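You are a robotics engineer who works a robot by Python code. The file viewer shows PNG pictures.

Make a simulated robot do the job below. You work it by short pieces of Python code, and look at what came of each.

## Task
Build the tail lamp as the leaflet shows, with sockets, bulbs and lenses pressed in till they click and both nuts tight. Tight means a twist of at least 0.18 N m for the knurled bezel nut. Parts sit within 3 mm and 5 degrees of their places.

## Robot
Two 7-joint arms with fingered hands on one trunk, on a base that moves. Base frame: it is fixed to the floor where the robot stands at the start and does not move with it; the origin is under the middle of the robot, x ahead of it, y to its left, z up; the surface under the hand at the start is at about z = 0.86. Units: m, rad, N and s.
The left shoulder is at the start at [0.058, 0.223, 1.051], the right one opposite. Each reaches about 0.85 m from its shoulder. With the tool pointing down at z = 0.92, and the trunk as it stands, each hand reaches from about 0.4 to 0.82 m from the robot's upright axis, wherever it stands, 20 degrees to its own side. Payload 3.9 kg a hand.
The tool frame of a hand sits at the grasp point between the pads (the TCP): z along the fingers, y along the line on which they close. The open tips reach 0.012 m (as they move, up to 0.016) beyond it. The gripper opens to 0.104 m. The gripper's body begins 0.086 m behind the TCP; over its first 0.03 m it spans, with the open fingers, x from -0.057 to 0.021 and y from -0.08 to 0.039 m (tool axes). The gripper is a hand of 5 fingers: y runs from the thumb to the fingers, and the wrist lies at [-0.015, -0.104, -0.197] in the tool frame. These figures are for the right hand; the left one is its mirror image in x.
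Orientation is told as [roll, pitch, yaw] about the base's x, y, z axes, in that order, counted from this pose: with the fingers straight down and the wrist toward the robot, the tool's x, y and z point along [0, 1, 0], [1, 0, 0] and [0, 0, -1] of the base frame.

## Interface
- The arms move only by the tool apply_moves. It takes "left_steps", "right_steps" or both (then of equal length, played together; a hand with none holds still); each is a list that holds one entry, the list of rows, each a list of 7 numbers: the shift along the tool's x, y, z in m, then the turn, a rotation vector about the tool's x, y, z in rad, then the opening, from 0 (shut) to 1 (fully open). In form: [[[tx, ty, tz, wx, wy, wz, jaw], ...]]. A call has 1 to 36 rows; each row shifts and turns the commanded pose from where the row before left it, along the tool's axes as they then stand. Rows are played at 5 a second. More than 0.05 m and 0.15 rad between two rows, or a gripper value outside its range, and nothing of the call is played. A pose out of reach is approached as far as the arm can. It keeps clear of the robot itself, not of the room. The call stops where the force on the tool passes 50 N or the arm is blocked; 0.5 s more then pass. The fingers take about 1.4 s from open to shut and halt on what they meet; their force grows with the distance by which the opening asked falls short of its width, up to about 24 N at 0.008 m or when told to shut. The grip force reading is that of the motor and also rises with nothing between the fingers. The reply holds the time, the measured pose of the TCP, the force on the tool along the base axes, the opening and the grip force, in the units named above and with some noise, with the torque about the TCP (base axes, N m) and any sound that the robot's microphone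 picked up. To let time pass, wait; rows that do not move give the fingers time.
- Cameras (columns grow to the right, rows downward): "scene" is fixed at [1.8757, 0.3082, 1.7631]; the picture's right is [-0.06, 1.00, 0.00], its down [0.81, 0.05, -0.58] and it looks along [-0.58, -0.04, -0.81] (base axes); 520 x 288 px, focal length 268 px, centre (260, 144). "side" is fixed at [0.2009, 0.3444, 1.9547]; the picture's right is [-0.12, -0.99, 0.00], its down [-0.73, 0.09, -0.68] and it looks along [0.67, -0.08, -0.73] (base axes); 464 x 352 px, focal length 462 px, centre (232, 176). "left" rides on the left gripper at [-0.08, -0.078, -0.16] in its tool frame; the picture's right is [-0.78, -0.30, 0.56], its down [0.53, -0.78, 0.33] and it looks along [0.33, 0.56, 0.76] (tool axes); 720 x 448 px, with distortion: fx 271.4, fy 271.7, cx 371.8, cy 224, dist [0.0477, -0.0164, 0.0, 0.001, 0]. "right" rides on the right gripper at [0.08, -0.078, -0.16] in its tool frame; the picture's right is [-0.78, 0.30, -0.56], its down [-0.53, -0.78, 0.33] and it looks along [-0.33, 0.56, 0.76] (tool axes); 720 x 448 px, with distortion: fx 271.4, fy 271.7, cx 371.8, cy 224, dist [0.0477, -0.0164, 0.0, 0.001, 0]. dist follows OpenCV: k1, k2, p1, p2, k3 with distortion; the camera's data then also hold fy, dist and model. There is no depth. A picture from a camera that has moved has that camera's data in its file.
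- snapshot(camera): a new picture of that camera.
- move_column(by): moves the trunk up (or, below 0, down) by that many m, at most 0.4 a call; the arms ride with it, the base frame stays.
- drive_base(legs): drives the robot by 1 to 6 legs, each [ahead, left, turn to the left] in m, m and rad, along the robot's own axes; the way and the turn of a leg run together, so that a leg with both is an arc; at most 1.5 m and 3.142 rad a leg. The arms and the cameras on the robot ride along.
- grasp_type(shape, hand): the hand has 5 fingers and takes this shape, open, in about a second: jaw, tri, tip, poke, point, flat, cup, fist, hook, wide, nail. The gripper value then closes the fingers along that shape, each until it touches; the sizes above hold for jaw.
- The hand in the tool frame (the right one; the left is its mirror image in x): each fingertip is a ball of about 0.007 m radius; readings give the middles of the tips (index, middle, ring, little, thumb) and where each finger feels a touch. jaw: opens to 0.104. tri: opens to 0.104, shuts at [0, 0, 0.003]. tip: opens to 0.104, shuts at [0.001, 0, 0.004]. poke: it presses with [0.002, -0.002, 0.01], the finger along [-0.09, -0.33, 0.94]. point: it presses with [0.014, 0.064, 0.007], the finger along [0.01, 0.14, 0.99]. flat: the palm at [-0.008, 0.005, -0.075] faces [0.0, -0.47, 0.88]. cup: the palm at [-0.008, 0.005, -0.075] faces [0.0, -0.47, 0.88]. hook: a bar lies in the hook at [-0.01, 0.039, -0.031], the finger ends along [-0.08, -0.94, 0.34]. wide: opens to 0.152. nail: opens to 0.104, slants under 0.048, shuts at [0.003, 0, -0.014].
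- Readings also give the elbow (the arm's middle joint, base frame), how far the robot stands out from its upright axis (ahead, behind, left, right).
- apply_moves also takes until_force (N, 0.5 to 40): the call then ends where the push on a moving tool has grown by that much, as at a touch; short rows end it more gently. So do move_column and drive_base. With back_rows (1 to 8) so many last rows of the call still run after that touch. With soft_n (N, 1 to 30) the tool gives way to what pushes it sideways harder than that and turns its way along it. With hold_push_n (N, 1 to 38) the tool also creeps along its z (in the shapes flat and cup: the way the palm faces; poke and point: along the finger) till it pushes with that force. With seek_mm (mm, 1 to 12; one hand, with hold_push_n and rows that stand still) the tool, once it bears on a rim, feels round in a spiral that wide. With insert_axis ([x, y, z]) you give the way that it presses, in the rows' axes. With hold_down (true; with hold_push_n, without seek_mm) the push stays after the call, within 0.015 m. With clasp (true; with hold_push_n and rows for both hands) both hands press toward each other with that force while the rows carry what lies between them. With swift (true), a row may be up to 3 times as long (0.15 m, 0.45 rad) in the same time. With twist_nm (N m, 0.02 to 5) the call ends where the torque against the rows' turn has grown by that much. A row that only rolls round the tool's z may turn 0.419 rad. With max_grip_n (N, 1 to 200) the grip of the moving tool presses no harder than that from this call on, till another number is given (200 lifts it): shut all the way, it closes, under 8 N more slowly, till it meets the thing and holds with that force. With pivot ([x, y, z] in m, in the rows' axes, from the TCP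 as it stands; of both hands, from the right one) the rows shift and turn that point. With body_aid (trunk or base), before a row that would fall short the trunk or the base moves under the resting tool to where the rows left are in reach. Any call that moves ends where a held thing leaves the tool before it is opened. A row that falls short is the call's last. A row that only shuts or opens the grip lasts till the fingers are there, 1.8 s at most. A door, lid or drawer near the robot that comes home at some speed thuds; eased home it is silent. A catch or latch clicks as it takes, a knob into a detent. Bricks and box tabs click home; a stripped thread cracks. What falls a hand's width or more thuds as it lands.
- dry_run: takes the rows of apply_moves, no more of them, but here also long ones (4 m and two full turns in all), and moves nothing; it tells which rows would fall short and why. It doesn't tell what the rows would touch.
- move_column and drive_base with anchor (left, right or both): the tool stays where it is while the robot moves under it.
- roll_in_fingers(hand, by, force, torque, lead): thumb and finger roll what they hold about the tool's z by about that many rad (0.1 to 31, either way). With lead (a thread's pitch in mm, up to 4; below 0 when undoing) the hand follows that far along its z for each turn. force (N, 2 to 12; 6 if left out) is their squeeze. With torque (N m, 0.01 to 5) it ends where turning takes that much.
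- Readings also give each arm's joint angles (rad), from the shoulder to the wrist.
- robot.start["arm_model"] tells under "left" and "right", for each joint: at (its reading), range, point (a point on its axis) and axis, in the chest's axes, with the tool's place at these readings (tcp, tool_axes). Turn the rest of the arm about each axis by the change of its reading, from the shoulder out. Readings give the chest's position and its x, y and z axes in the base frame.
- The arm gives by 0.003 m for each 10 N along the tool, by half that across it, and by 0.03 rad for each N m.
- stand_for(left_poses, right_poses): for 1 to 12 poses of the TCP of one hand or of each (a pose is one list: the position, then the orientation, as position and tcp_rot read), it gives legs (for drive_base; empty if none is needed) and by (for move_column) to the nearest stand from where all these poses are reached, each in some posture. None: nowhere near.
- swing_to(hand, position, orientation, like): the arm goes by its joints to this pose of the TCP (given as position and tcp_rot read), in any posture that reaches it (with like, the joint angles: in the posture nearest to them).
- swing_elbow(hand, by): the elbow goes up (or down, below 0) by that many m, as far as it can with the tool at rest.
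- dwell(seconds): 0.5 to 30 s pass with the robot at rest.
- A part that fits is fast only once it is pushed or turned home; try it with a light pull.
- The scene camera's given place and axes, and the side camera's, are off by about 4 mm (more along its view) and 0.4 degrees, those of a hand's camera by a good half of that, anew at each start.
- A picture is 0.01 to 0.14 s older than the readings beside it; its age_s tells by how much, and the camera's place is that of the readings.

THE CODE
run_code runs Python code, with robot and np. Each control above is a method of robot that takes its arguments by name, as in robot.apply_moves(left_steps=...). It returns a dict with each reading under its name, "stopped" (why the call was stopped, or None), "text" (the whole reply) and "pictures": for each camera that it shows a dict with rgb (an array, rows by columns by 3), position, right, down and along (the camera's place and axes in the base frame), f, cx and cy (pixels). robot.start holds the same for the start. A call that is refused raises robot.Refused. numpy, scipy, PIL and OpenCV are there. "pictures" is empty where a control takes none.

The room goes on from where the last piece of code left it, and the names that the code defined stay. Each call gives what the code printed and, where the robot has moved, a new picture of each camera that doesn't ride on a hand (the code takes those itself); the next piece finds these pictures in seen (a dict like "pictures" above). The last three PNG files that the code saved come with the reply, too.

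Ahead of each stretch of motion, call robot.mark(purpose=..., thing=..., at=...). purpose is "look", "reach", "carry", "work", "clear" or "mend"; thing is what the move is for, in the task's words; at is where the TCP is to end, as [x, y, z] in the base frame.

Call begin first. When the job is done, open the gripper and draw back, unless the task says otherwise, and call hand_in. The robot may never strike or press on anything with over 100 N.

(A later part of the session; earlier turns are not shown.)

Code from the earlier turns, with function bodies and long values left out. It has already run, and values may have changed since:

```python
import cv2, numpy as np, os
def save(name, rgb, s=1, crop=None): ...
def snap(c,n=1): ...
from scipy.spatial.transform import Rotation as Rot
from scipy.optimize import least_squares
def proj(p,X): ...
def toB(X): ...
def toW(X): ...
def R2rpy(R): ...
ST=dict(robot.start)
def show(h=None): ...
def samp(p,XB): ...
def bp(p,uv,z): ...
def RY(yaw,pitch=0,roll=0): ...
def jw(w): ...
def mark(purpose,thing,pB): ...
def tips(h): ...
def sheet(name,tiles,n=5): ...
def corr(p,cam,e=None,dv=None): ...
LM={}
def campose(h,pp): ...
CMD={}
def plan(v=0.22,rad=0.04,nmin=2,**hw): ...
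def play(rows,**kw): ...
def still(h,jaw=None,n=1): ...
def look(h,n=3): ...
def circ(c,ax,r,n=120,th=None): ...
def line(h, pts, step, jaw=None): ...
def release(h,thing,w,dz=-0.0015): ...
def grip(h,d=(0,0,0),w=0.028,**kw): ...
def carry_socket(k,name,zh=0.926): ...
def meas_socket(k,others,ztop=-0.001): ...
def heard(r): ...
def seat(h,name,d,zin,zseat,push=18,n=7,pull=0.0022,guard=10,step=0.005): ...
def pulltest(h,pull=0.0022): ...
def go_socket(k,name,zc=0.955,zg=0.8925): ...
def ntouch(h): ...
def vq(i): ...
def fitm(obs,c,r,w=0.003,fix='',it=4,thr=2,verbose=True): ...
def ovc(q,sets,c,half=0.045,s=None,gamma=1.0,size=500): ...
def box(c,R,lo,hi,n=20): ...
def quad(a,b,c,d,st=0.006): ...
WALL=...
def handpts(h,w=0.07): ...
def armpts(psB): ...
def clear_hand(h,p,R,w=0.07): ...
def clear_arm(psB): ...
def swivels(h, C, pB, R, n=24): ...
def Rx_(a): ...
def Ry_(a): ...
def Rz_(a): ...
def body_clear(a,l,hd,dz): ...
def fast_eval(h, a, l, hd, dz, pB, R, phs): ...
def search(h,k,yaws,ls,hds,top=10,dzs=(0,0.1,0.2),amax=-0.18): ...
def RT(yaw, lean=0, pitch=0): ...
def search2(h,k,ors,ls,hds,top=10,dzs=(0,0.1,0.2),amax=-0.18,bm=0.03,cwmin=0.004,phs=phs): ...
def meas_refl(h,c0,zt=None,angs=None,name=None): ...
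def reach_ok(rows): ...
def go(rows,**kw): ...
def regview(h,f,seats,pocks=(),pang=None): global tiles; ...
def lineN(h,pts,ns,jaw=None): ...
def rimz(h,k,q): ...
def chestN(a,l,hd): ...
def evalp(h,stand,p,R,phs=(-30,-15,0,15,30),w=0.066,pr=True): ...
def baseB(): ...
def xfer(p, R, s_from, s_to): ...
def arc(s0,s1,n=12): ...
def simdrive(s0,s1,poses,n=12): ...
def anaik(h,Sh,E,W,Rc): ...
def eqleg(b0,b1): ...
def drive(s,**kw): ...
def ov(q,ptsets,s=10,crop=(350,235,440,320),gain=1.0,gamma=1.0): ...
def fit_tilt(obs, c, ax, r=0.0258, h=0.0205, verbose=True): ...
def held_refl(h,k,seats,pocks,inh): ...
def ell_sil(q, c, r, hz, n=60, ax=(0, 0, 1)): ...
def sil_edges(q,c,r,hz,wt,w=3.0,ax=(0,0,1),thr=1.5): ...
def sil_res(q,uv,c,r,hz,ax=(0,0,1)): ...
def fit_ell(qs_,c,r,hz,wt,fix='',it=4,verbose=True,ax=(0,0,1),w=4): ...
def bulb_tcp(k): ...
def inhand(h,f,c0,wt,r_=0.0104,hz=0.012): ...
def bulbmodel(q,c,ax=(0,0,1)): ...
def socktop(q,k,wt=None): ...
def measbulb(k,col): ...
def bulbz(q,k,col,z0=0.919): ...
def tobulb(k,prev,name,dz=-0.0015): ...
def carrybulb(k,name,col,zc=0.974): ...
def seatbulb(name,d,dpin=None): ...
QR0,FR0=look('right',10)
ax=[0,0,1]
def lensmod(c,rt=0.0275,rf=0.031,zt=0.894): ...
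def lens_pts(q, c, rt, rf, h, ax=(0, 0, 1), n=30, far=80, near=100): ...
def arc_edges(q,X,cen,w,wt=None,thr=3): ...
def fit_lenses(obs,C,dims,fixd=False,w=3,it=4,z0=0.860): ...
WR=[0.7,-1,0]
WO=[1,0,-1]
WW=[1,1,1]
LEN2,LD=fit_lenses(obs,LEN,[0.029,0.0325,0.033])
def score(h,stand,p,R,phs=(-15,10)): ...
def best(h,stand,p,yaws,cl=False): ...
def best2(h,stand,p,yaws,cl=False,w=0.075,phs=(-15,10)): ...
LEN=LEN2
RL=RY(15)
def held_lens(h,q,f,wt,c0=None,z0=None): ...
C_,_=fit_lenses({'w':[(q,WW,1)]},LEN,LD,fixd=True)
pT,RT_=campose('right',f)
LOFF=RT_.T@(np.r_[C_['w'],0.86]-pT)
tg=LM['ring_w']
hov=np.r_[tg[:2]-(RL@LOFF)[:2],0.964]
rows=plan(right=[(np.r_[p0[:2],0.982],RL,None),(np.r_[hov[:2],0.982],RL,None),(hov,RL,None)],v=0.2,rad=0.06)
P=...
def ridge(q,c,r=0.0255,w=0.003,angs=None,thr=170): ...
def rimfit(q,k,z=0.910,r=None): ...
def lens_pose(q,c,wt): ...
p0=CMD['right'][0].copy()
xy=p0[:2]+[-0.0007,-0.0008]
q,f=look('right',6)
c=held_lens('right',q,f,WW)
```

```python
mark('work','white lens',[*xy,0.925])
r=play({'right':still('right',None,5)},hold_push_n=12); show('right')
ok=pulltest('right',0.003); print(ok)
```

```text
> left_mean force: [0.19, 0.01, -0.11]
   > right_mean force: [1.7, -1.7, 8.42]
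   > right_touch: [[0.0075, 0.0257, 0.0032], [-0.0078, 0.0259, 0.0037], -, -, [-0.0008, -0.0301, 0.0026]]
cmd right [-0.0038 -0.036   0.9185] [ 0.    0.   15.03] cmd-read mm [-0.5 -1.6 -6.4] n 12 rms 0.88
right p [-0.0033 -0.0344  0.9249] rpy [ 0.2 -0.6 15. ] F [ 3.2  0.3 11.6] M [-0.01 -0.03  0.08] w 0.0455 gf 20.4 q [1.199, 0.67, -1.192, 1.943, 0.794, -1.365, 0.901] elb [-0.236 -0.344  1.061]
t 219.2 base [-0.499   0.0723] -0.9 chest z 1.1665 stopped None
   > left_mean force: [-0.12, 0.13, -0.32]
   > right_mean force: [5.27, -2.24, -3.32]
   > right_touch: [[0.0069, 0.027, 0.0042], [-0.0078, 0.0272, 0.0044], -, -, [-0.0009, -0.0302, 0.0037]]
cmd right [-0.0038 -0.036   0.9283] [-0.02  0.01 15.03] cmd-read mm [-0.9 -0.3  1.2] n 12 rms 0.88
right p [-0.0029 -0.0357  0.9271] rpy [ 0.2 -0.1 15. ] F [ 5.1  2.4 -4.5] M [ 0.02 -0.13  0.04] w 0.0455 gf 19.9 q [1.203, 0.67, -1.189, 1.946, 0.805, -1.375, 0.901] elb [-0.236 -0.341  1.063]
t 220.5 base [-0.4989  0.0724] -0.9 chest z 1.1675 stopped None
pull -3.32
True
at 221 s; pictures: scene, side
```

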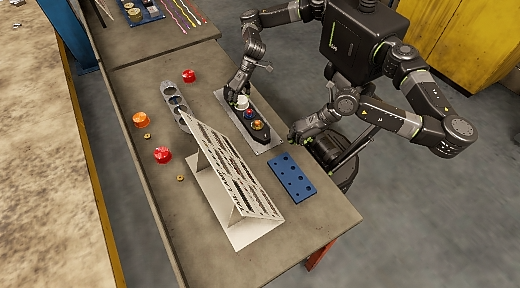

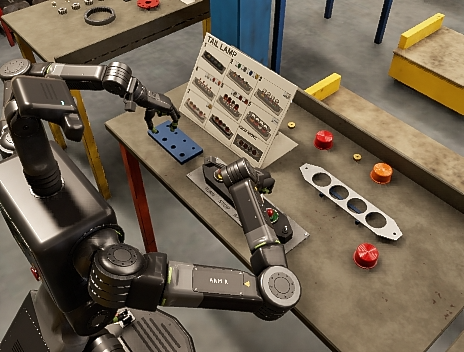

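```python
def tolens(k,prev,name,Rg,wt,via=(),zt=0.962,rel=True,v=0.22):
    if rel: r=play({'right':release('right',prev,0.072,dz=-0.0015)})
    p0=CMD['right'][0].copy(); t=np.r_[LEN[k]-(Rg@[0,-0.0015,0])[:2],0.886]
    mark('reach',name,t)
    rows=plan(right=[(np.r_[p0[:2],max(zt,p0[2])],None,jw(0.078)),*via,(np.r_[t[:2],zt-0.01],Rg,None),(t,Rg,None)],v=v,rad=0.03)
    P,R=CMD['right']; P=P.copy()
    for x in rows['right']: P=P+R@np.array(x[:3]); R=R@Rot.from_rotvec(x[3:6]).as_matrix(); print(P.round(3),end=' ')
    r=go(rows); show('right')
    q,f=look('right',6); C_,_=fit_lenses({k:[(q,wt,1)]},LEN,LD,fixd=True); pT,RT_=campose('right',f); o=RT_.T@(np.r_[C_[k],0.86]-pT); print(C_,o)
    save('a.png',ovc(q,list(lens_pts(q,np.r_[C_[k],0.86],*LD)),np.r_[C_[k],0.88],0.06,size=600)); return o,q,f
o,QR1,FR1b=tolens('r1','white lens','red lens',RL,WR)
save('b.png',QR1['rgb'],2)
```

```text
cmd right [-0.0039 -0.036   0.9267] [ 0.    0.   15.02] cmd-read mm [-0.4  0.7  0.5] n 12 rms 0.98
[-0.004 -0.036  0.935] [-0.002 -0.041  0.953] [ 0.009 -0.071  0.961] [ 0.025 -0.112  0.96 ] [ 0.04  -0.153  0.958] [ 0.056 -0.194  0.957] [ 0.071 -0.235  0.956] [ 0.087 -0.275  0.955] [ 0.102 -0.316  0.953] [ 0.116 -0.353  0.948] [ 0.12  -0.363  0.918] [ 0.12  -0.363  0.894] [ 0.12  -0.363  0.886] cmd right [ 0.1206 -0.3632  0.8861] [-0.01 -0.   15.03] cmd-read mm [-1.7  2.1 -1. ] n 12 rms 0.88
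right p [ 0.1223 -0.3653  0.8871] rpy [-0.  -0.1 15. ] F [-0.6 -0.7  0.1] M [-0.03  0.02  0.  ] w 0.0773 gf 0.1 q [1.182, 0.874, -1.002, 1.0, 1.391, -0.981, -0.29] elb [-0.279 -0.394  1.078]
t 225.2 base [-0.499   0.0723] -0.9 chest z 1.1659 stopped None
med 0.15 [0.0291 0.0326 0.0334]
{'r1': array([ 0.1181, -0.3635])} [ 0.0016 -0.0027  0.0268]
at 225 s; pictures: scene, side, a.png, b.png
```

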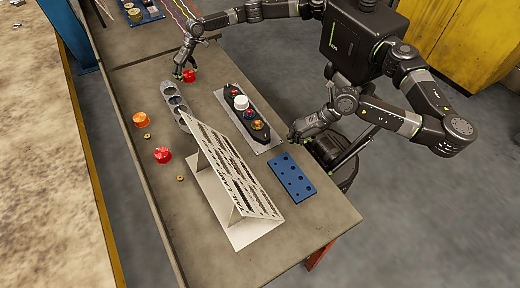

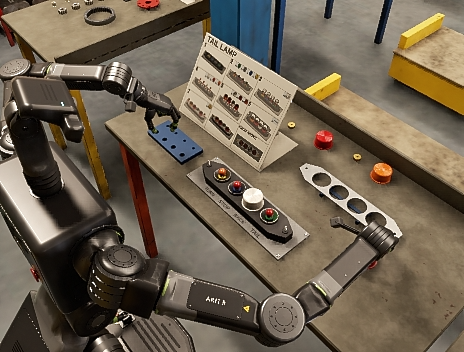

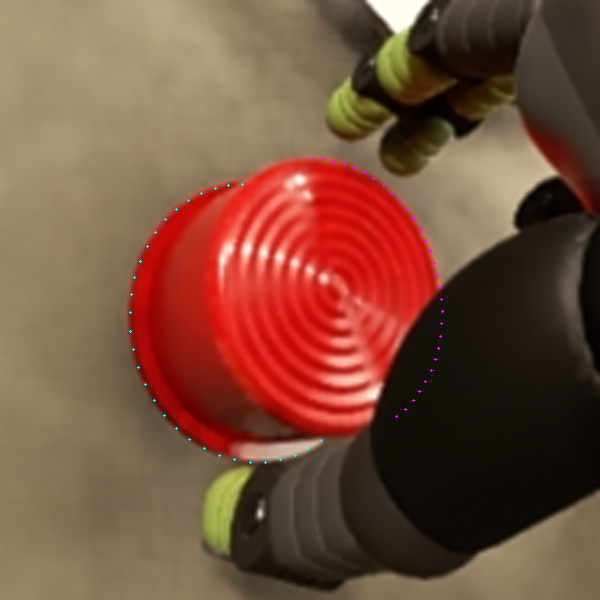

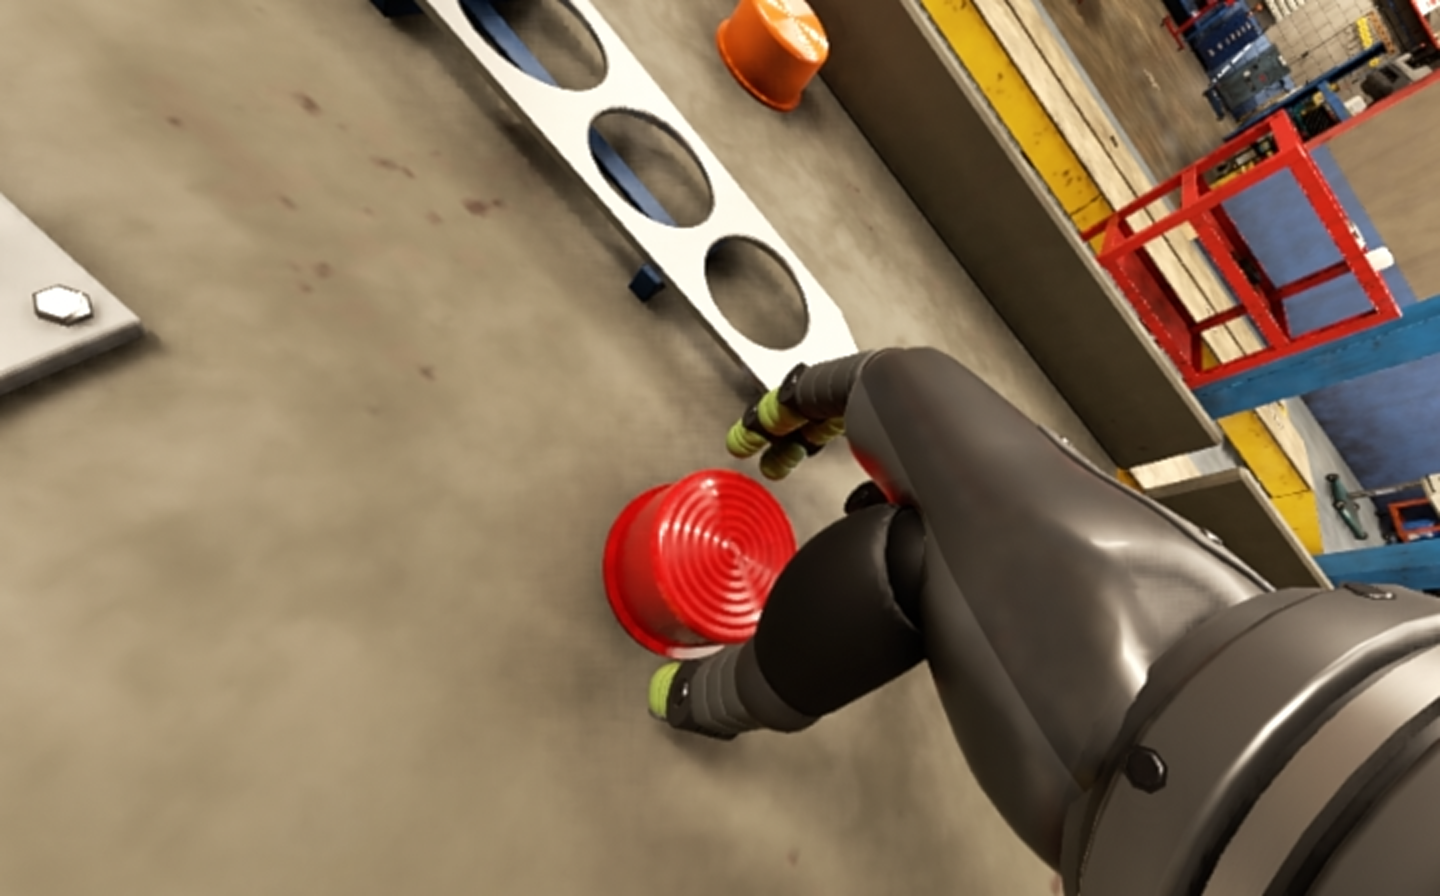

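```python
def carrylens(k,kk,name,o,Rp,wt,refs,via=(),zc=0.982):
    global LOFF
    d=np.array([o[0]+0.0003,o[1]+0.0017,0])
    rows=([[*map(float,d),0,0,0,jw(0.068)]] if np.linalg.norm(d)>0.0012 else [])+still('right',0.0,2)
    r=play({'right':rows},max_grip_n=20); show('right')
    assert ntouch('right')>=3 and ST['right_grip_width']>0.04
    q,f=look('right',6); C_,_=fit_lenses({k:[(q,wt,1)]},LEN,LD,fixd=True); pT,RT_=campose('right',f); LOFF=RT_.T@(np.r_[C_[k],0.86]-pT); print(LOFF)
    p0=CMD['right'][0].copy(); tg=LM['ring_'+kk]; hov=np.r_[tg[:2]-(Rp@LOFF)[:2],0.9377+LOFF[2]]
    mark('carry',name,hov)
    rows=plan(right=[(np.r_[p0[:2],zc],None,None),*via,(np.r_[hov[:2],zc],Rp,None),(hov,Rp,None)],v=0.2,rad=0.05)
    P,R=CMD['right']; P=P.copy()
    for x in rows['right']: P=P+R@np.array(x[:3]); R=R@Rot.from_rotvec(x[3:6]).as_matrix(); print(P.round(3),end=' ')
    r=go(rows); show('right'); tips('right')
    q,f=look('right',8); c=held_lens('right',q,f,wt)
    for j in refs: rimfit(q,j)
    print('lens off',((c[:2]-tg[:2])*1000).round(2))
    save('a.png',ovc(q,list(lens_pts(q,c,*LD))+[circ(np.r_[LM['ring_'+j][:2],0.910],ax,0.026,60) for j in 'ybwg'],c,0.11,size=1000))
    return q,f,c
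q,f,c=carrylens('r1','g','red lens',o,RL,WR,'ybg')
C_,_=fit_lenses({'w':[(q,WW,1)]},{'w':LM['ring_w'][:2]},LD,fixd=True,z0=0.8995); print((C_['w']-LM['ring_w'][:2])*1000)
```

```text
> left_mean force: [0.06, -0.15, -0.11]
   > right_mean force: [0.29, -0.01, 0.26]
   > right_touch: [[0.008, 0.0266, 0.0038], [-0.0069, 0.0279, 0.0038], -, -, [0.0004, -0.029, 0.0035]]
cmd right [ 0.119  -0.3615  0.8862] [ 0.02 -0.01 15.03] cmd-read mm [-1.9  1.9 -0.4] n 12 rms 0.89
right p [ 0.1209 -0.3634  0.8866] rpy [-0.  -0.1 15. ] F [ 0.2  0.6 -0.4] M [-0.02  0.   -0.03] w 0.0471 gf 19.5 q [1.178, 0.88, -1.002, 1.016, 1.388, -0.981, -0.276] elb [-0.28  -0.395  1.083]
t 227.3 base [-0.499   0.0723] -0.9 chest z 1.1659 stopped None
med 0.19 [0.0291 0.0326 0.0334]
[-0.0004 -0.0004  0.0263]
[ 0.119 -0.361  0.893] [ 0.119 -0.361  0.915] [ 0.118 -0.36   0.949] [ 0.112 -0.347  0.973] [ 0.099 -0.321  0.982] [ 0.083 -0.286  0.982] [ 0.066 -0.251  0.982] [ 0.049 -0.216  0.982] [ 0.033 -0.182  0.982] [ 0.016 -0.147  0.982] [ 0.    -0.115  0.982] [-0.004 -0.106  0.971] [-0.004 -0.105  0.964]    > right_touch: [[0.008, 0.0282, 0.0043], [-0.0078, 0.0258, 0.0043], -, -, [0.0008, -0.028, 0.0032]]
cmd right [-0.004  -0.1056  0.9639] [ 0.01 -0.01 15.06] cmd-read mm [-1.2 -1.2 -1.1] n 12 rms 0.88
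right p [-0.0028 -0.1044  0.965 ] rpy [-0.  -0.1 15. ] F [-0.5 -0.4  0.1] M [ 0.   -0.01 -0.04] w 0.0461 gf 20.3 q [1.243, 0.85, -1.112, 1.976, 0.965, -1.347, 0.763] elb [-0.271 -0.389  1.088]
t 231.2 base [-0.499   0.0723] -0.9 chest z 1.1664 stopped None
right [[0.0087, 0.0319, 0.0041], [-0.0091, 0.03, 0.0041], [-0.0252, -0.0036, -0.0651], [-0.0376, -0.0053, -0.0713], [-0.0004, -0.033, 0.0031]]
med 0.28 [0.0291 0.0326 0.0334]
lens in hand [ 0.0028 -0.0003  0.0263]
y 61 off [ 0.21 -0.55] r 0.0253 med 0.03
b 72 off [-0.64 -0.28] r 0.0253 med 0.04
g few 2
lens off [-0.11  3.53]
med 0.12 [0.0291 0.0326 0.0334]
[ 0.474  -0.4406]
at 231 s; pictures: scene, side, a.png
```

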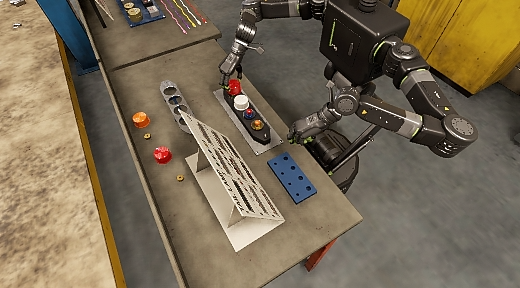

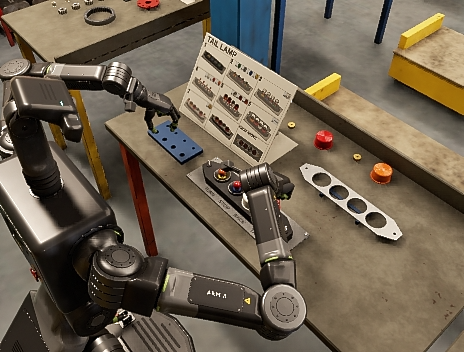

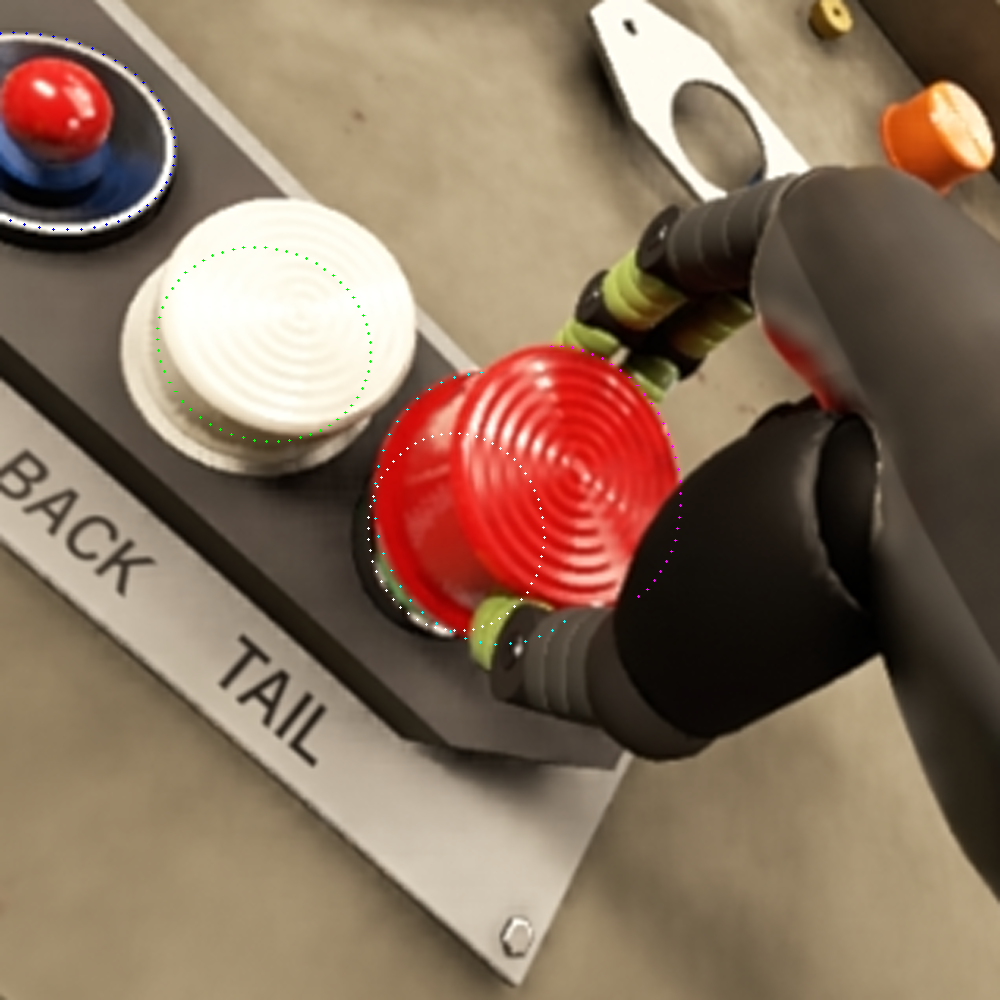

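```python
x=lens_pose(q,c,WR)
qd=corr(snap('side',10),'side'); qs=corr(snap('scene',10),'scene')
mod=lambda qq:[circ(c+[0,0,LD[2]],ax,LD[0],60),circ(c+[0,0,0.0007],ax,LD[1],60),c+[0,0,LD[2]]]
sheet('a.png',[ovc(qq,mod(qq),c+[0,0,0.017],0.05,size=600) for qq in (q,qs)],2)
```

```text
lens pose [-0.0035 -0.1026  0.9366] tilt deg [-0.6  0.4]
at 231 s; pictures: a.png
```

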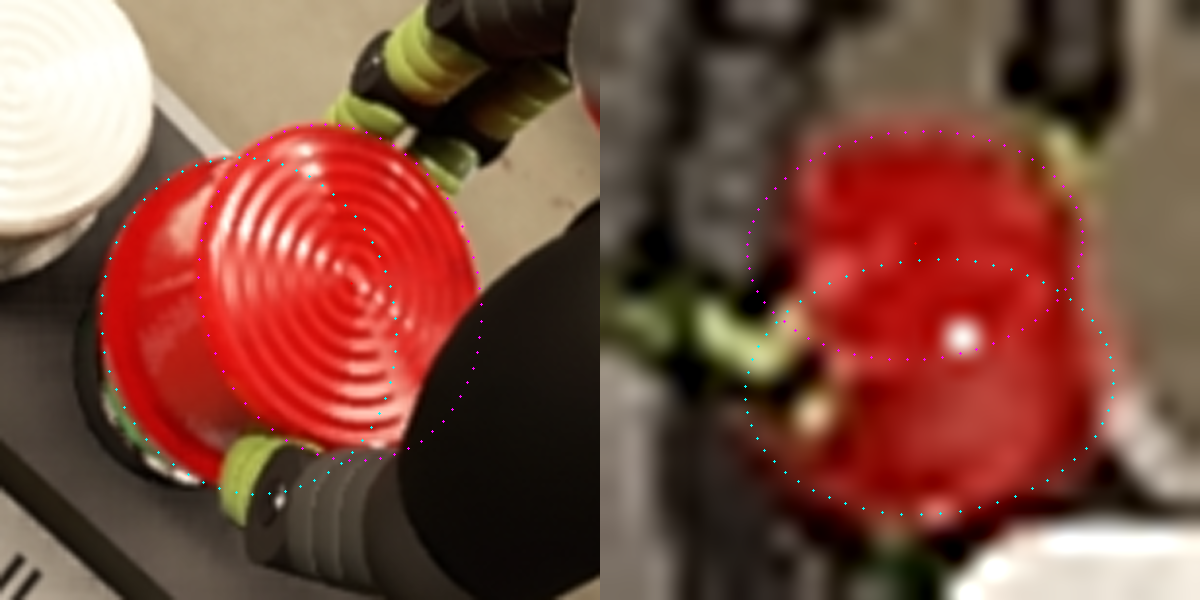

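```python
def seatlens(name,d):
    p0=CMD['right'][0].copy(); xy=p0[:2]+np.array(d); zs=0.8995+LOFF[2]
    mark('carry',name,[*xy,zs])
    r=go({'right':line('right',[np.r_[xy,zs+0.019],np.r_[xy,zs-0.0003]],[0.005,0.004])},until_force=5); show('right')
    h1=bool(heard(r))
    if r['stopped'] and CMD['right'][0][2]>zs+0.004 and not h1: print('EARLY'); return False
    mark('work',name,[*xy,zs])
    r=play({'right':still('right',None,4 if h1 else 6)},hold_push_n=12); show('right')
    if not (h1 or heard(r)): print('NO CLICK'); return False
    return pulltest('right',0.003)
ok=seatlens('red lens',(-0.0003,-0.0037)); print(ok)
q,f=look('right',8); QT,FT=q,f
save('a.png',q['rgb'],2)
```

```text
> right_touch: [[0.008, 0.0279, 0.0042], [-0.0065, 0.0257, 0.0037], -, -, [0.0014, -0.0273, 0.0028]]
cmd right [-0.0042 -0.1093  0.9252] [-0.01 -0.   15.03] cmd-read mm [-0.5  0.1 -2.5] n 12 rms 0.9
right p [-0.0036 -0.1095  0.9277] rpy [ 0.  -0.1 15. ] F [ 0.2 -0.8  2.1] M [-0.01 -0.01  0.  ] w 0.0461 gf 20.0 q [1.164, 0.866, -1.134, 1.969, 0.895, -1.272, 0.766] elb [-0.281 -0.392  1.075]
t 233.3 base [-0.499   0.0723] -0.9 chest z 1.1664 stopped None
   > left_mean force: [0.31, -0.06, -0.1]
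   > right_mean force: [0.02, -1.04, 9.39]
   > right_touch: [[0.0078, 0.0283, 0.004], [-0.0074, 0.0255, 0.0042], -, -, [0.0003, -0.0278, 0.0027]]
   > heard: snap
cmd right [-0.004  -0.109   0.9189] [ 0.01  0.01 15.06] cmd-read mm [-0.4 -0.1 -7.6] n 12 rms 0.87
right p [-0.0037 -0.109   0.9265] rpy [-0.2 -0.7 14.9] F [ 1.1 -0.6 12.2] M [ 0.02 -0.05 -0.01] w 0.0462 gf 19.8 q [1.155, 0.866, -1.134, 1.969, 0.88, -1.262, 0.77] elb [-0.28  -0.393  1.076]
t 234.7 base [-0.499   0.0723] -0.9 chest z 1.1661 stopped None
   > left_mean force: [0.47, -0.06, 0.14]
   > right_mean force: [1.5, -1.07, -6.65]
   > right_touch: [[0.0078, 0.0285, 0.0041], [-0.0073, 0.0266, 0.0041], -, -, [0.0011, -0.0278, 0.0027]]
cmd right [-0.004  -0.1091  0.93  ] [ 0.01 -0.01 15.06] cmd-read mm [-0.1  0.6  3.7] n 12 rms 0.87
right p [-0.0039 -0.1096  0.9263] rpy [ 0.1 -0.2 15. ] F [ 1.9  0.3 -6.8] M [ 0.01 -0.13  0.  ] w 0.0457 gf 20.3 q [1.162, 0.866, -1.131, 1.972, 0.894, -1.276, 0.766] elb [-0.278 -0.392  1.075]
t 236.3 base [-0.4989  0.0724] -0.9 chest z 1.1671 stopped None
pull -6.65
True
at 236 s; pictures: scene, side, a.png
```

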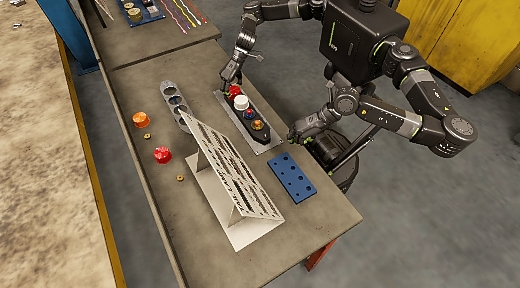

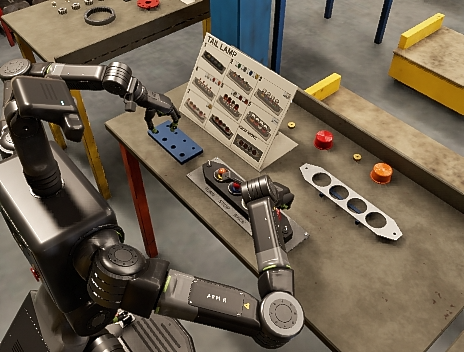

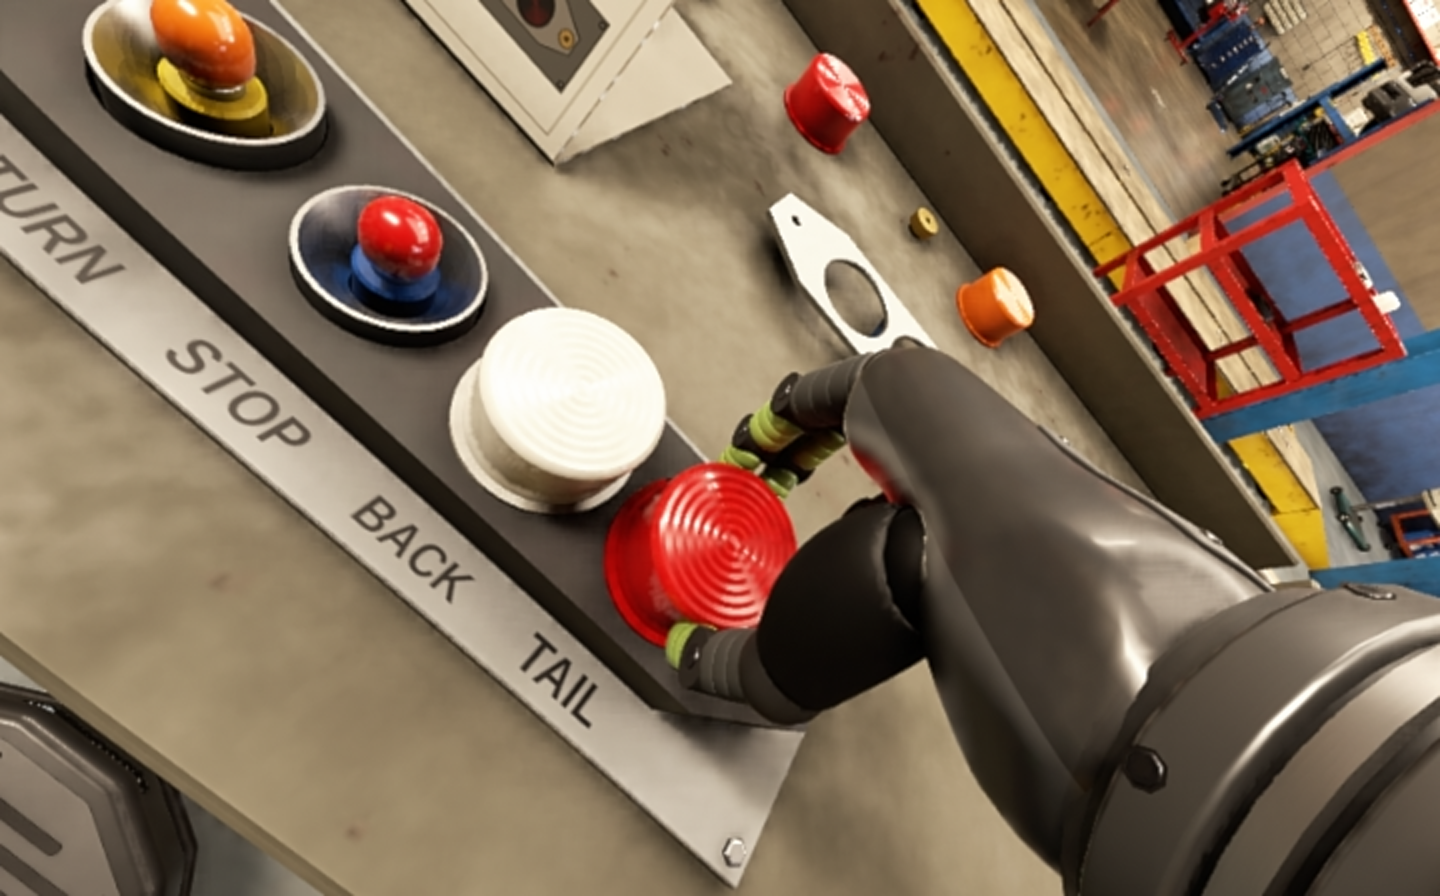

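```python
print(bp(QR0,np.array([[257,408],[250,420],[330,445],[240,378],[255,390]],float),0.0), bp(QR0,np.array([[257,408],[240,378]],float),0.3))
S0=tuple(baseB()); S1=(-0.345,-0.235,50)
for p,y in [((0.384,0.022,0.886),65),((0.384,0.022,0.96),65),((0.384,0.022,0.886),75),((0.406,-0.203,0.886),45),((-0.004,0.034,0.926),30),((-0.004,0.034,0.926),40),((-0.004,0.034,0.97),40),((-0.003,0.104,0.926),40),((0.24,-0.207,0.88),0),((-0.004,0,0.906),0),((-0.004,0,0.95),0),((0.409,-0.102,0.875),45),((-0.002,0.169,0.915),60)]:
    print(y,end=' '); evalp('right',S1,p,RY(y),w=0.078)
pp,RR=xfer((0.27,-0.06,0.99),RY(62),S1,S0); print(pp,np.degrees(R2rpy(RR)))
simdrive(S0,S1,{'right':(pp,RR),'left':CMD['left']},8)
```

```text
[[-0.1314 -0.6782  0.    ]
 [-0.1655 -0.6828  0.    ]
 [-0.0819 -0.9852  0.    ]
 [-0.0992 -0.569   0.    ]
 [-0.0985 -0.6353  0.    ]] [[-0.1366 -0.5835  0.3   ]
 [-0.1131 -0.5036  0.3   ]]
65 [0.384 0.022 0.886] hand 68 wall 25 arm [79, 105, 105, 105, 105] marg ['0.80j4', '0.80j4', '0.80j4', '0.73j3', '0.40j3'] q4 [np.float64(0.83)] elb [[0.16, -0.31, 1.12]]
65 [0.384 0.022 0.96 ] hand 63 wall 58 arm [114, 115, 115, 115, 115] marg ['0.85j4', '0.85j4', '0.85j4', '0.66j3', '0.33j3'] q4 [np.float64(0.89)] elb [[0.17, -0.32, 1.16]]
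75 [0.384 0.022 0.886] hand 89 wall 26 arm [90, 105, 105, 105, 105] marg ['0.66j4', '0.66j4', '0.66j4', '0.66j4', '0.39j5'] q4 [np.float64(0.69)] elb [[0.16, -0.29, 1.12]]
45 [ 0.406 -0.203  0.886] hand 250 wall 2 arm [43, 86, 105, 105, 105] marg ['0.88j6', '1.04j6', '1.15j4', '0.58j3', '0.18j1'] q4 [np.float64(1.36)] elb [[0.13, -0.5, 1.12]]
30 [-0.004  0.034  0.926] hand 90 wall 408 arm [21, 84, 145, 145, 145] marg ['-0.04j6', '0.09j6', '0.25j6', '0.38j4', '0.38j4'] q4 [np.float64(2.13)] elb [[0.14, -0.23, 1.14]]
40 [-0.004  0.034  0.926] hand 93 wall 413 arm [19, 83, 145, 145, 145] marg ['0.07j6', '0.21j6', '0.35j4', '0.35j4', '0.35j4'] q4 [np.float64(2.17)] elb [[0.15, -0.25, 1.14]]
40 [-0.004  0.034  0.97 ] hand 115 wall 417 arm [43, 108, 173, 173, 173] marg ['-0.02j6', '0.14j6', '0.32j6', '0.34j4', '0.34j4'] q4 [np.float64(2.18)] elb [[0.15, -0.25, 1.17]]
40 [-0.003  0.104  0.926] hand 91 wall 412 arm [32, 90, 145, 145, 145] marg ['0.16j6', '0.28j6', '0.43j6', '0.61j6', '0.46j3'] q4 [np.float64(1.9)] elb [[0.13, -0.2, 1.14]]
0 [ 0.24  -0.207  0.88 ] hand 176 wall 160 arm [-1, 60, 99, 99, 99] marg ['0.27j6', '0.38j4', '0.38j4', '0.28j3', '0.38j4'] q4 [np.float64(2.14)] elb [[0.12, -0.52, 1.12]]
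0 [-0.004  0.     0.906] hand 94 wall 404 arm [14, 75, 125, 125, 125] marg ['-0.33j6', '-0.18j6', '0.00j6', '0.21j6', '0.36j7'] q4 [np.float64(2.07)] elb [[0.13, -0.2, 1.13]]
0 [-0.004  0.     0.95 ] hand 113 wall 406 arm [35, 98, 166, 169, 169] marg ['-0.42j6', '-0.25j6', '-0.05j6', '0.17j6', '0.39j6'] q4 [np.float64(2.09)] elb [[0.13, -0.2, 1.16]]
45 [ 0.409 -0.102  0.875] hand 154 wall 0 arm [48, 86, 94, 94, 94] marg ['0.93j6', '1.07j6', '1.16j4', '0.70j3', '0.26j3'] q4 [np.float64(1.19)] elb [[0.16, -0.42, 1.12]]
60 [-0.002  0.169  0.915] hand 94 wall 413 arm [39, 91, 134, 134, 134] marg ['0.49j6', '0.61j6', '0.76j6', '0.69j3', '0.45j3'] q4 [np.float64(1.67)] elb [[0.12, -0.19, 1.14]]
[ 0.0248 -0.2945  0.99  ] [ 0.      0.     11.1041]
[-0.5   0.07 -0.9 ] leg 0.623 | right [ 0.02 -0.29  0.99] hand 0.352 arm 0.112 elb [-0.35 -0.45  1.18] | left [-0.07  0.31  1.  ] hand 0.180 arm 0.103 elb [-0.35  0.6   1.18]
[-0.49  0.02  6.37] leg 0.661 | right [ 0.07 -0.28  0.99] hand 0.318 arm 0.112 elb [-0.28 -0.48  1.18] | left [-0.1   0.31  1.  ] hand 0.204 arm 0.103 elb [-0.42  0.56  1.18]
[-0.48 -0.03 13.65] leg 0.649 | right [ 0.11 -0.25  0.99] hand 0.282 arm 0.112 elb [-0.21 -0.5   1.18] | left [-0.13  0.31  1.  ] hand 0.229 arm 0.103 elb [-0.48  0.52  1.18]
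[-0.47 -0.08 20.92] leg 0.600 | right [ 0.16 -0.22  0.99] hand 0.245 arm 0.112 elb [-0.14 -0.51  1.18] | left [-0.16  0.3   1.  ] hand 0.254 arm 0.103 elb [-0.53  0.47  1.18]
[-0.44 -0.12 28.19] leg 0.551 | right [ 0.19 -0.19  0.99] hand 0.206 arm 0.112 elb [-0.06 -0.51  1.18] | left [-0.19  0.3   1.  ] hand 0.279 arm 0.103 elb [-0.57  0.41  1.18]
[-0.42 -0.16 35.46] leg 0.500 | right [ 0.22 -0.15  0.99] hand 0.167 arm 0.112 elb [ 0.01 -0.5   1.18] | left [-0.21  0.28  1.  ] hand 0.302 arm 0.103 elb [-0.61  0.35  1.18]
[-0.38 -0.2  42.73] leg 0.449 | right [ 0.25 -0.11  0.99] hand 0.127 arm 0.112 elb [ 0.09 -0.48  1.18] | left [-0.24  0.27  1.  ] hand 0.324 arm 0.103 elb [-0.64  0.28  1.18]
[-0.34 -0.24 50.  ] leg 0.400 | right [ 0.27 -0.06  0.99] hand 0.091 arm 0.112 elb [ 0.16 -0.45  1.18] | left [-0.26  0.25  1.  ] hand 0.346 arm 0.103 elb [-0.66  0.21  1.18]
at 236 s; pictures: none, as the robot has not moved
```

```python
for p,w in [((0.4064,-0.2032,0.886),0.076),((0.3836,0.0221,0.886),0.076),((0.409,-0.102,0.872),0.036)]:
    print(p,[(y,int(clear_hand('right',np.array(p),RY(y),w)[0]*1000),int(clear_hand('right',np.array(p),RY(y),w)[1]*1000)) for y in (30,45,60,70,80,90,100)])
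res=[]
for a in (-0.32,-0.34,-0.36):
  for l in (-0.26,-0.22,-0.18,-0.14):
    for hd in (30,35,40,45,50):
        S=(a,l,hd); h='right'
        row=dict(o=best2(h,S,(0.406,-0.203,0.886),[70]),y=best2(h,S,(-0.003,0.104,0.926),[40]),
                 r2=best2(h,S,(0.384,0.022,0.886),[60]),b=best2(h,S,(-0.004,0.034,0.926),[35]),
                 bz=best2(h,S,(0.24,-0.207,0.88),[0],phs=(-15,10,25)),bp=best2(h,S,(-0.004,0,0.95),[0],phs=(-15,10,25)),
                 n1=best2(h,S,(0.409,-0.102,0.875),[70]))
        res.append((min(v[0] for k,v in row.items()),S,{k:v[0] for k,v in row.items()}))
res.sort(key=lambda x:-x[0])
for x in res[:14]: print(x)
```

```text
(0.4064, -0.2032, 0.886) [(30, 221, -2), (45, 251, 3), (60, 282, 4), (70, 302, 4), (80, 296, 5), (90, 290, 7), (100, 285, 10)]
(0.3836, 0.0221, 0.886) [(30, 7, 20), (45, 28, 26), (60, 58, 26), (70, 78, 26), (80, 98, 27), (90, 102, 29), (100, 97, 33)]
(0.409, -0.102, 0.872) [(30, 126, 10), (45, 154, 3), (60, 185, 0), (70, 205, 0), (80, 225, 0), (90, 234, 3), (100, 232, 6)]
(0.33, (-0.32, -0.18, 35), {'o': 0.69, 'y': 0.56, 'r2': 0.48, 'b': 0.34, 'bz': 0.41, 'bp': 0.33, 'n1': 0.52})
(0.33, (-0.36, -0.22, 50), {'o': 0.69, 'y': 0.56, 'r2': 0.49, 'b': 0.33, 'bz': 0.41, 'bp': 0.33, 'n1': 0.52})
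(0.32, (-0.32, -0.22, 40), {'o': 0.77, 'y': 0.56, 'r2': 0.47, 'b': 0.42, 'bz': 0.4, 'bp': 0.32, 'n1': 0.58})
(0.32, (-0.34, -0.26, 50), {'o': 0.79, 'y': 0.56, 'r2': 0.46, 'b': 0.44, 'bz': 0.4, 'bp': 0.32, 'n1': 0.59})
(0.32, (-0.34, -0.22, 45), {'o': 0.73, 'y': 0.56, 'r2': 0.48, 'b': 0.37, 'bz': 0.4, 'bp': 0.32, 'n1': 0.56})
(0.31, (-0.32, -0.26, 45), {'o': 0.83, 'y': 0.57, 'r2': 0.45, 'b': 0.44, 'bz': 0.41, 'bp': 0.31, 'n1': 0.61})
(0.31, (-0.34, -0.22, 50), {'o': 0.81, 'y': 0.53, 'r2': 0.63, 'b': 0.31, 'bz': 0.34, 'bp': 0.31, 'n1': 0.68})
(0.3, (-0.32, -0.26, 50), {'o': 0.84, 'y': 0.53, 'r2': 0.61, 'b': 0.41, 'bz': 0.34, 'bp': 0.3, 'n1': 0.73})
(0.3, (-0.32, -0.22, 45), {'o': 0.84, 'y': 0.53, 'r2': 0.63, 'b': 0.36, 'bz': 0.34, 'bp': 0.3, 'n1': 0.7})
(0.3, (-0.34, -0.18, 40), {'o': 0.66, 'y': 0.54, 'r2': 0.49, 'b': 0.3, 'bz': 0.41, 'bp': 0.33, 'n1': 0.5})
(0.3, (-0.36, -0.22, 45), {'o': 0.59, 'y': 0.6, 'r2': 0.3, 'b': 0.39, 'bz': 0.47, 'bp': 0.34, 'n1': 0.38})
(0.3, (-0.36, -0.18, 40), {'o': 0.49, 'y': 0.56, 'r2': 0.3, 'b': 0.32, 'bz': 0.48, 'bp': 0.35, 'n1': 0.31})
(0.29, (-0.34, -0.22, 40), {'o': 0.63, 'y': 0.6, 'r2': 0.29, 'b': 0.44, 'bz': 0.47, 'bp': 0.34, 'n1': 0.41})
(0.29, (-0.34, -0.18, 35), {'o': 0.54, 'y': 0.6, 'r2': 0.29, 'b': 0.36, 'bz': 0.48, 'bp': 0.35, 'n1': 0.34})
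at 236 s; pictures: none, as the robot has not moved
```

```python
S1=(-0.345,-0.22,45)
simdrive(S0,S1,{'right':(np.array([-0.004,-0.17,0.995]),RL),'left':CMD['left']},8)
print(body_clear(*S1,0.1), WALL.min(0),WALL.max(0))
```

```text
[-0.5   0.07 -0.9 ] leg 0.623 | right [-0.   -0.17  1.  ] hand 0.247 arm 0.106 elb [-0.31 -0.43  1.18] | left [-0.07  0.31  1.  ] hand 0.180 arm 0.103 elb [-0.35  0.6   1.18]
[-0.49  0.02  5.66] leg 0.657 | right [ 0.03 -0.16  1.  ] hand 0.221 arm 0.106 elb [-0.25 -0.45  1.18] | left [-0.09  0.31  1.  ] hand 0.199 arm 0.103 elb [-0.41  0.57  1.18]
[-0.48 -0.02 12.22] leg 0.651 | right [ 0.06 -0.15  1.  ] hand 0.193 arm 0.106 elb [-0.18 -0.47  1.18] | left [-0.12  0.31  1.  ] hand 0.218 arm 0.103 elb [-0.46  0.52  1.18]
[-0.46 -0.07 18.77] leg 0.604 | right [ 0.09 -0.13  1.  ] hand 0.165 arm 0.106 elb [-0.11 -0.48  1.18] | left [-0.14  0.3   1.  ] hand 0.238 arm 0.103 elb [-0.5   0.48  1.18]
[-0.44 -0.11 25.33] leg 0.556 | right [ 0.11 -0.11  1.  ] hand 0.135 arm 0.106 elb [-0.05 -0.48  1.18] | left [-0.16  0.29  1.  ] hand 0.257 arm 0.103 elb [-0.54  0.43  1.18]
[-0.41 -0.15 31.89] leg 0.508 | right [ 0.13 -0.09  1.  ] hand 0.105 arm 0.106 elb [ 0.02 -0.47  1.18] | left [-0.18  0.28  1.  ] hand 0.275 arm 0.103 elb [-0.58  0.37  1.18]
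[-0.38 -0.19 38.44] leg 0.459 | right [ 0.16 -0.06  1.  ] hand 0.074 arm 0.106 elb [ 0.08 -0.46  1.18] | left [-0.2   0.27  1.  ] hand 0.291 arm 0.103 elb [-0.6   0.31  1.18]
[-0.34 -0.22 45.  ] leg 0.412 | right [ 0.17 -0.03  1.  ] hand 0.042 arm 0.106 elb [ 0.15 -0.43  1.18] | left [-0.22  0.25  1.  ] hand 0.308 arm 0.103 elb [-0.62  0.25  1.18]
0.08772077938642142 [ 0.468 -0.62   0.86 ] [0.495 0.62  0.925]
at 236 s; pictures: none, as the robot has not moved
```

```python
r=play({'right':release('right','red lens',0.072,dz=-0.003)})
p0=CMD['right'][0].copy()
mark('clear','red lens',(0.02,-0.235,0.995))
r=go(plan(right=[(np.r_[p0[:2],0.975],None,jw(0.078)),((0.02,-0.235,0.995),RL,None)],v=0.2,rad=0.035))
pe,Re=xfer(*CMD['right'],S0,S1); print(pe,clear_hand('right',pe,Re,0.078))
QA,FA=look('right',8)
mark('reach','red lens',pe)
r=drive(S1)
QB,FB=look('right',8); save('a.png',QB['rgb'],2)
```

```text
cmd right [-0.004  -0.1091  0.9266] [-0.    0.03 15.05] cmd-read mm [-0.6 -0.  -0.4] n 12 rms 0.87
cmd right [ 0.0198 -0.2351  0.9952] [-0.02 -0.02 14.97] cmd-read mm [-0.3  1.2  0.6] n 12 rms 0.84
[ 0.2368 -0.0616  0.9952] (np.float64(0.0745638801500254), np.float64(0.20364067117604104))
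leg [ 0.034 -0.338  0.816] got [ 0.0311 -0.3417  0.822 ]
cmd left [-0.2243  0.2573  0.9999] [ 0.06  0.06 22.21] cmd-read mm [-0.8 -0.6  0.2] n 12 rms 0.89
cmd right [ 0.2368 -0.0465  0.9942] [ 0.01 -0.07 62.26] cmd-read mm [-0.5 -0.2  1.2] n 12 rms 0.82
left p [-0.2235  0.2579  0.9997] rpy [ 0.2  0.1 22.3] F [ 0.3  0.4 -0.6] M [-0.01  0.04  0.02] w 0.0405 gf 0.0 q [1.517, 1.255, -1.342, 2.187, 1.292, -1.14, 0.564] elb [-0.624  0.251  1.159]
right p [ 0.2373 -0.0462  0.993 ] rpy [ 0.1  0.  62.2] F [0.5 0.4 0.3] M [-0.01  0.02 -0.03] w 0.078 gf 0.0 q [1.227, 1.073, -0.979, 1.796, 1.211, -1.244, 0.377] elb [ 0.148 -0.433  1.112]
t 242.9 base [-0.3432 -0.2226] 46.2 chest z 1.1676 stopped None
[0.601, 0.378, 0.598, 0.58]
at 243 s; pictures: scene, side, a.png
```

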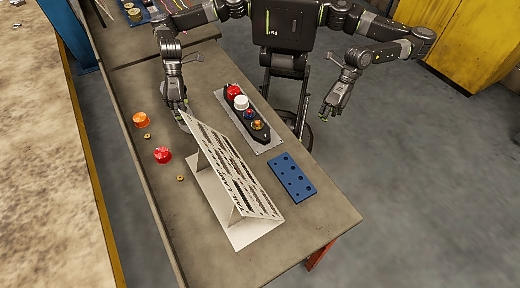

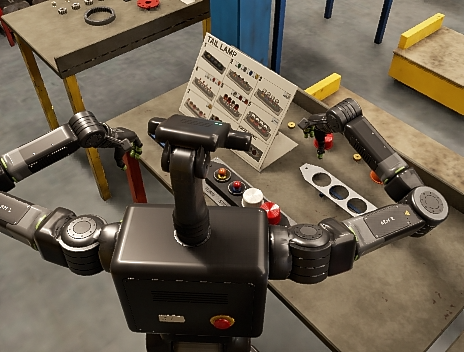

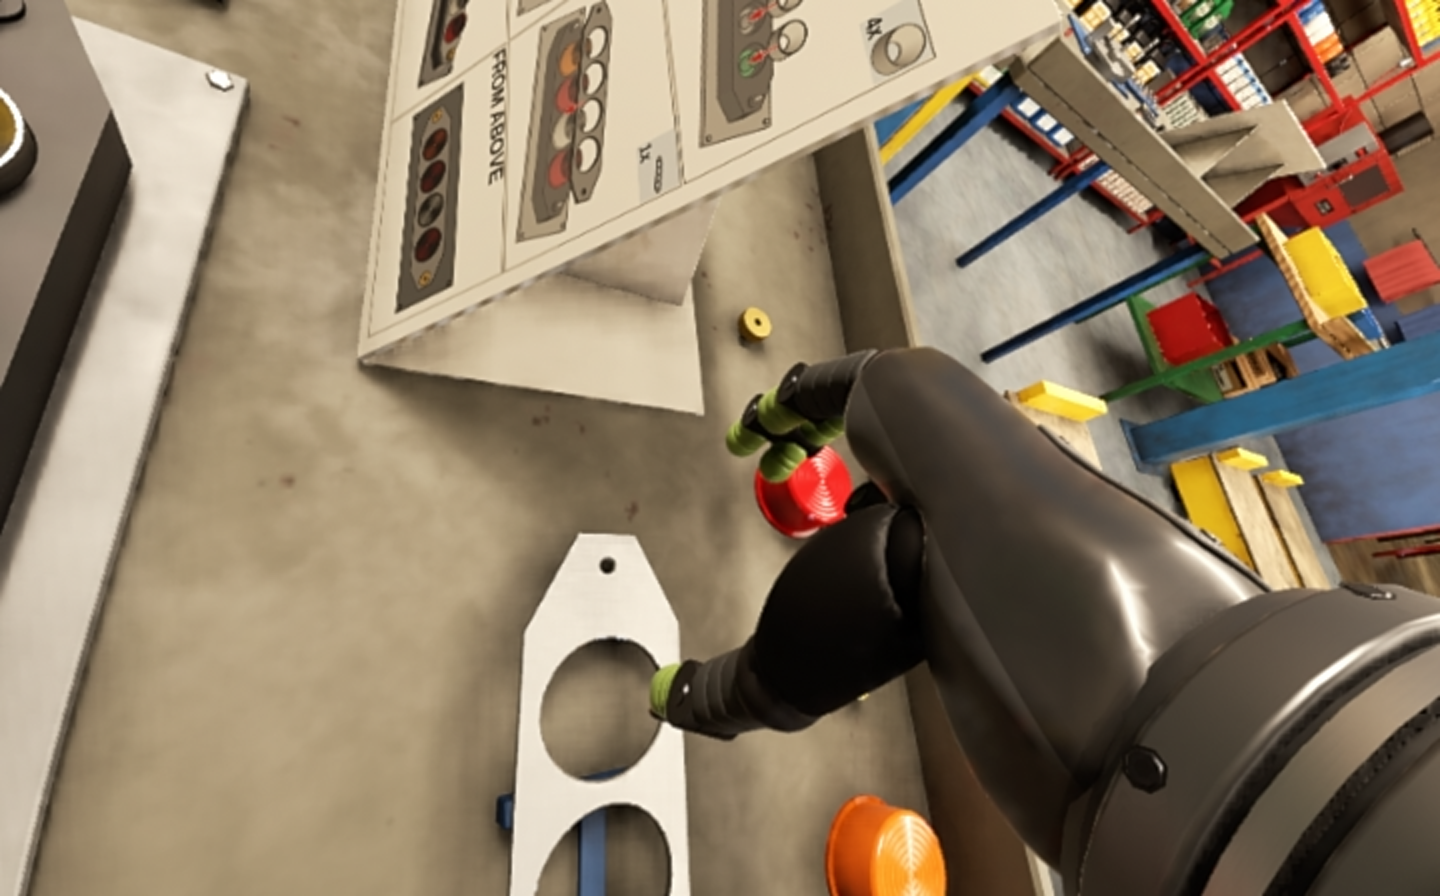

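```python
S1=tuple(baseB())
C_,_=fit_lenses({'r2':[(QB,WR,1)],'o':[(QB,WO,1)]},LEN,LD,fixd=True); print(C_,LEN)
def pathcheck(h,rows,stand,w=0.078,pr=True):
    P,R=CMD[h]; P=P.copy(); m=[1,1,1]
    for x in rows[h]:
        P=P+R@np.array(x[:3]); R=R@Rot.from_rotvec(x[3:6]).as_matrix(); ch,cw=clear_hand(h,P,R,w); sw=swivels(h,chestN(*stand),P,R,(-10,5,20))
        if pr: print(P.round(3),int(np.degrees(R2rpy(R))[2]),'hand',int(ch*1000),'wall',int(cw*1000),'arm',[int(clear_arm(s[3])*1000) for s in sw],[round(float(s[2]),2) for s in sw])
R2=RY(65); t=np.r_[LEN['r2']-(R2@[0,-0.0015,0])[:2],0.886]
rows=plan(right=[(np.r_[t[:2],0.945],R2,None),(t,R2,None)],v=0.2,rad=0.03)
pathcheck('right',rows,S1); print(reach_ok(rows))
```

```text
med 0.23 [0.0291 0.0326 0.0334]
{'r2': array([0.3832, 0.0233]), 'o': array([ 0.4059, -0.2039])} {'w': array([-0.0554, -0.3884]), 'r1': array([ 0.1187, -0.3638]), 'o': array([ 0.4064, -0.2032]), 'r2': array([0.3836, 0.0221])}
[ 0.243 -0.044  0.992] 62 hand 60 wall 198 arm [150, 173, 173] [0.76, 0.76, 0.29]
[ 0.26  -0.035  0.986] 62 hand 65 wall 180 arm [148, 162, 162] [0.84, 0.8, 0.33]
[ 0.289 -0.022  0.977] 63 hand 72 wall 150 arm [142, 142, 142] [0.94, 0.83, 0.39]
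[ 0.32  -0.007  0.966] 63 hand 86 wall 118 arm [125, 125, 125] [0.97, 0.86, 0.46]
[0.352 0.008 0.956] 64 hand 80 wall 85 arm [115, 115, 115] [1.01, 0.88, 0.52]
[0.377 0.02  0.94 ] 64 hand 65 wall 56 arm [111, 111, 111] [0.86, 0.86, 0.57]
[0.384 0.023 0.913] 65 hand 63 wall 39 arm [112, 112, 112] [0.77, 0.77, 0.6]
[0.384 0.023 0.893] 65 hand 66 wall 27 arm [111, 111, 111] [0.74, 0.74, 0.62]
[0.384 0.023 0.886] 65 hand 67 wall 25 arm [105, 105, 105] [0.74, 0.74, 0.63]
True
at 243 s; pictures: scene, side
```

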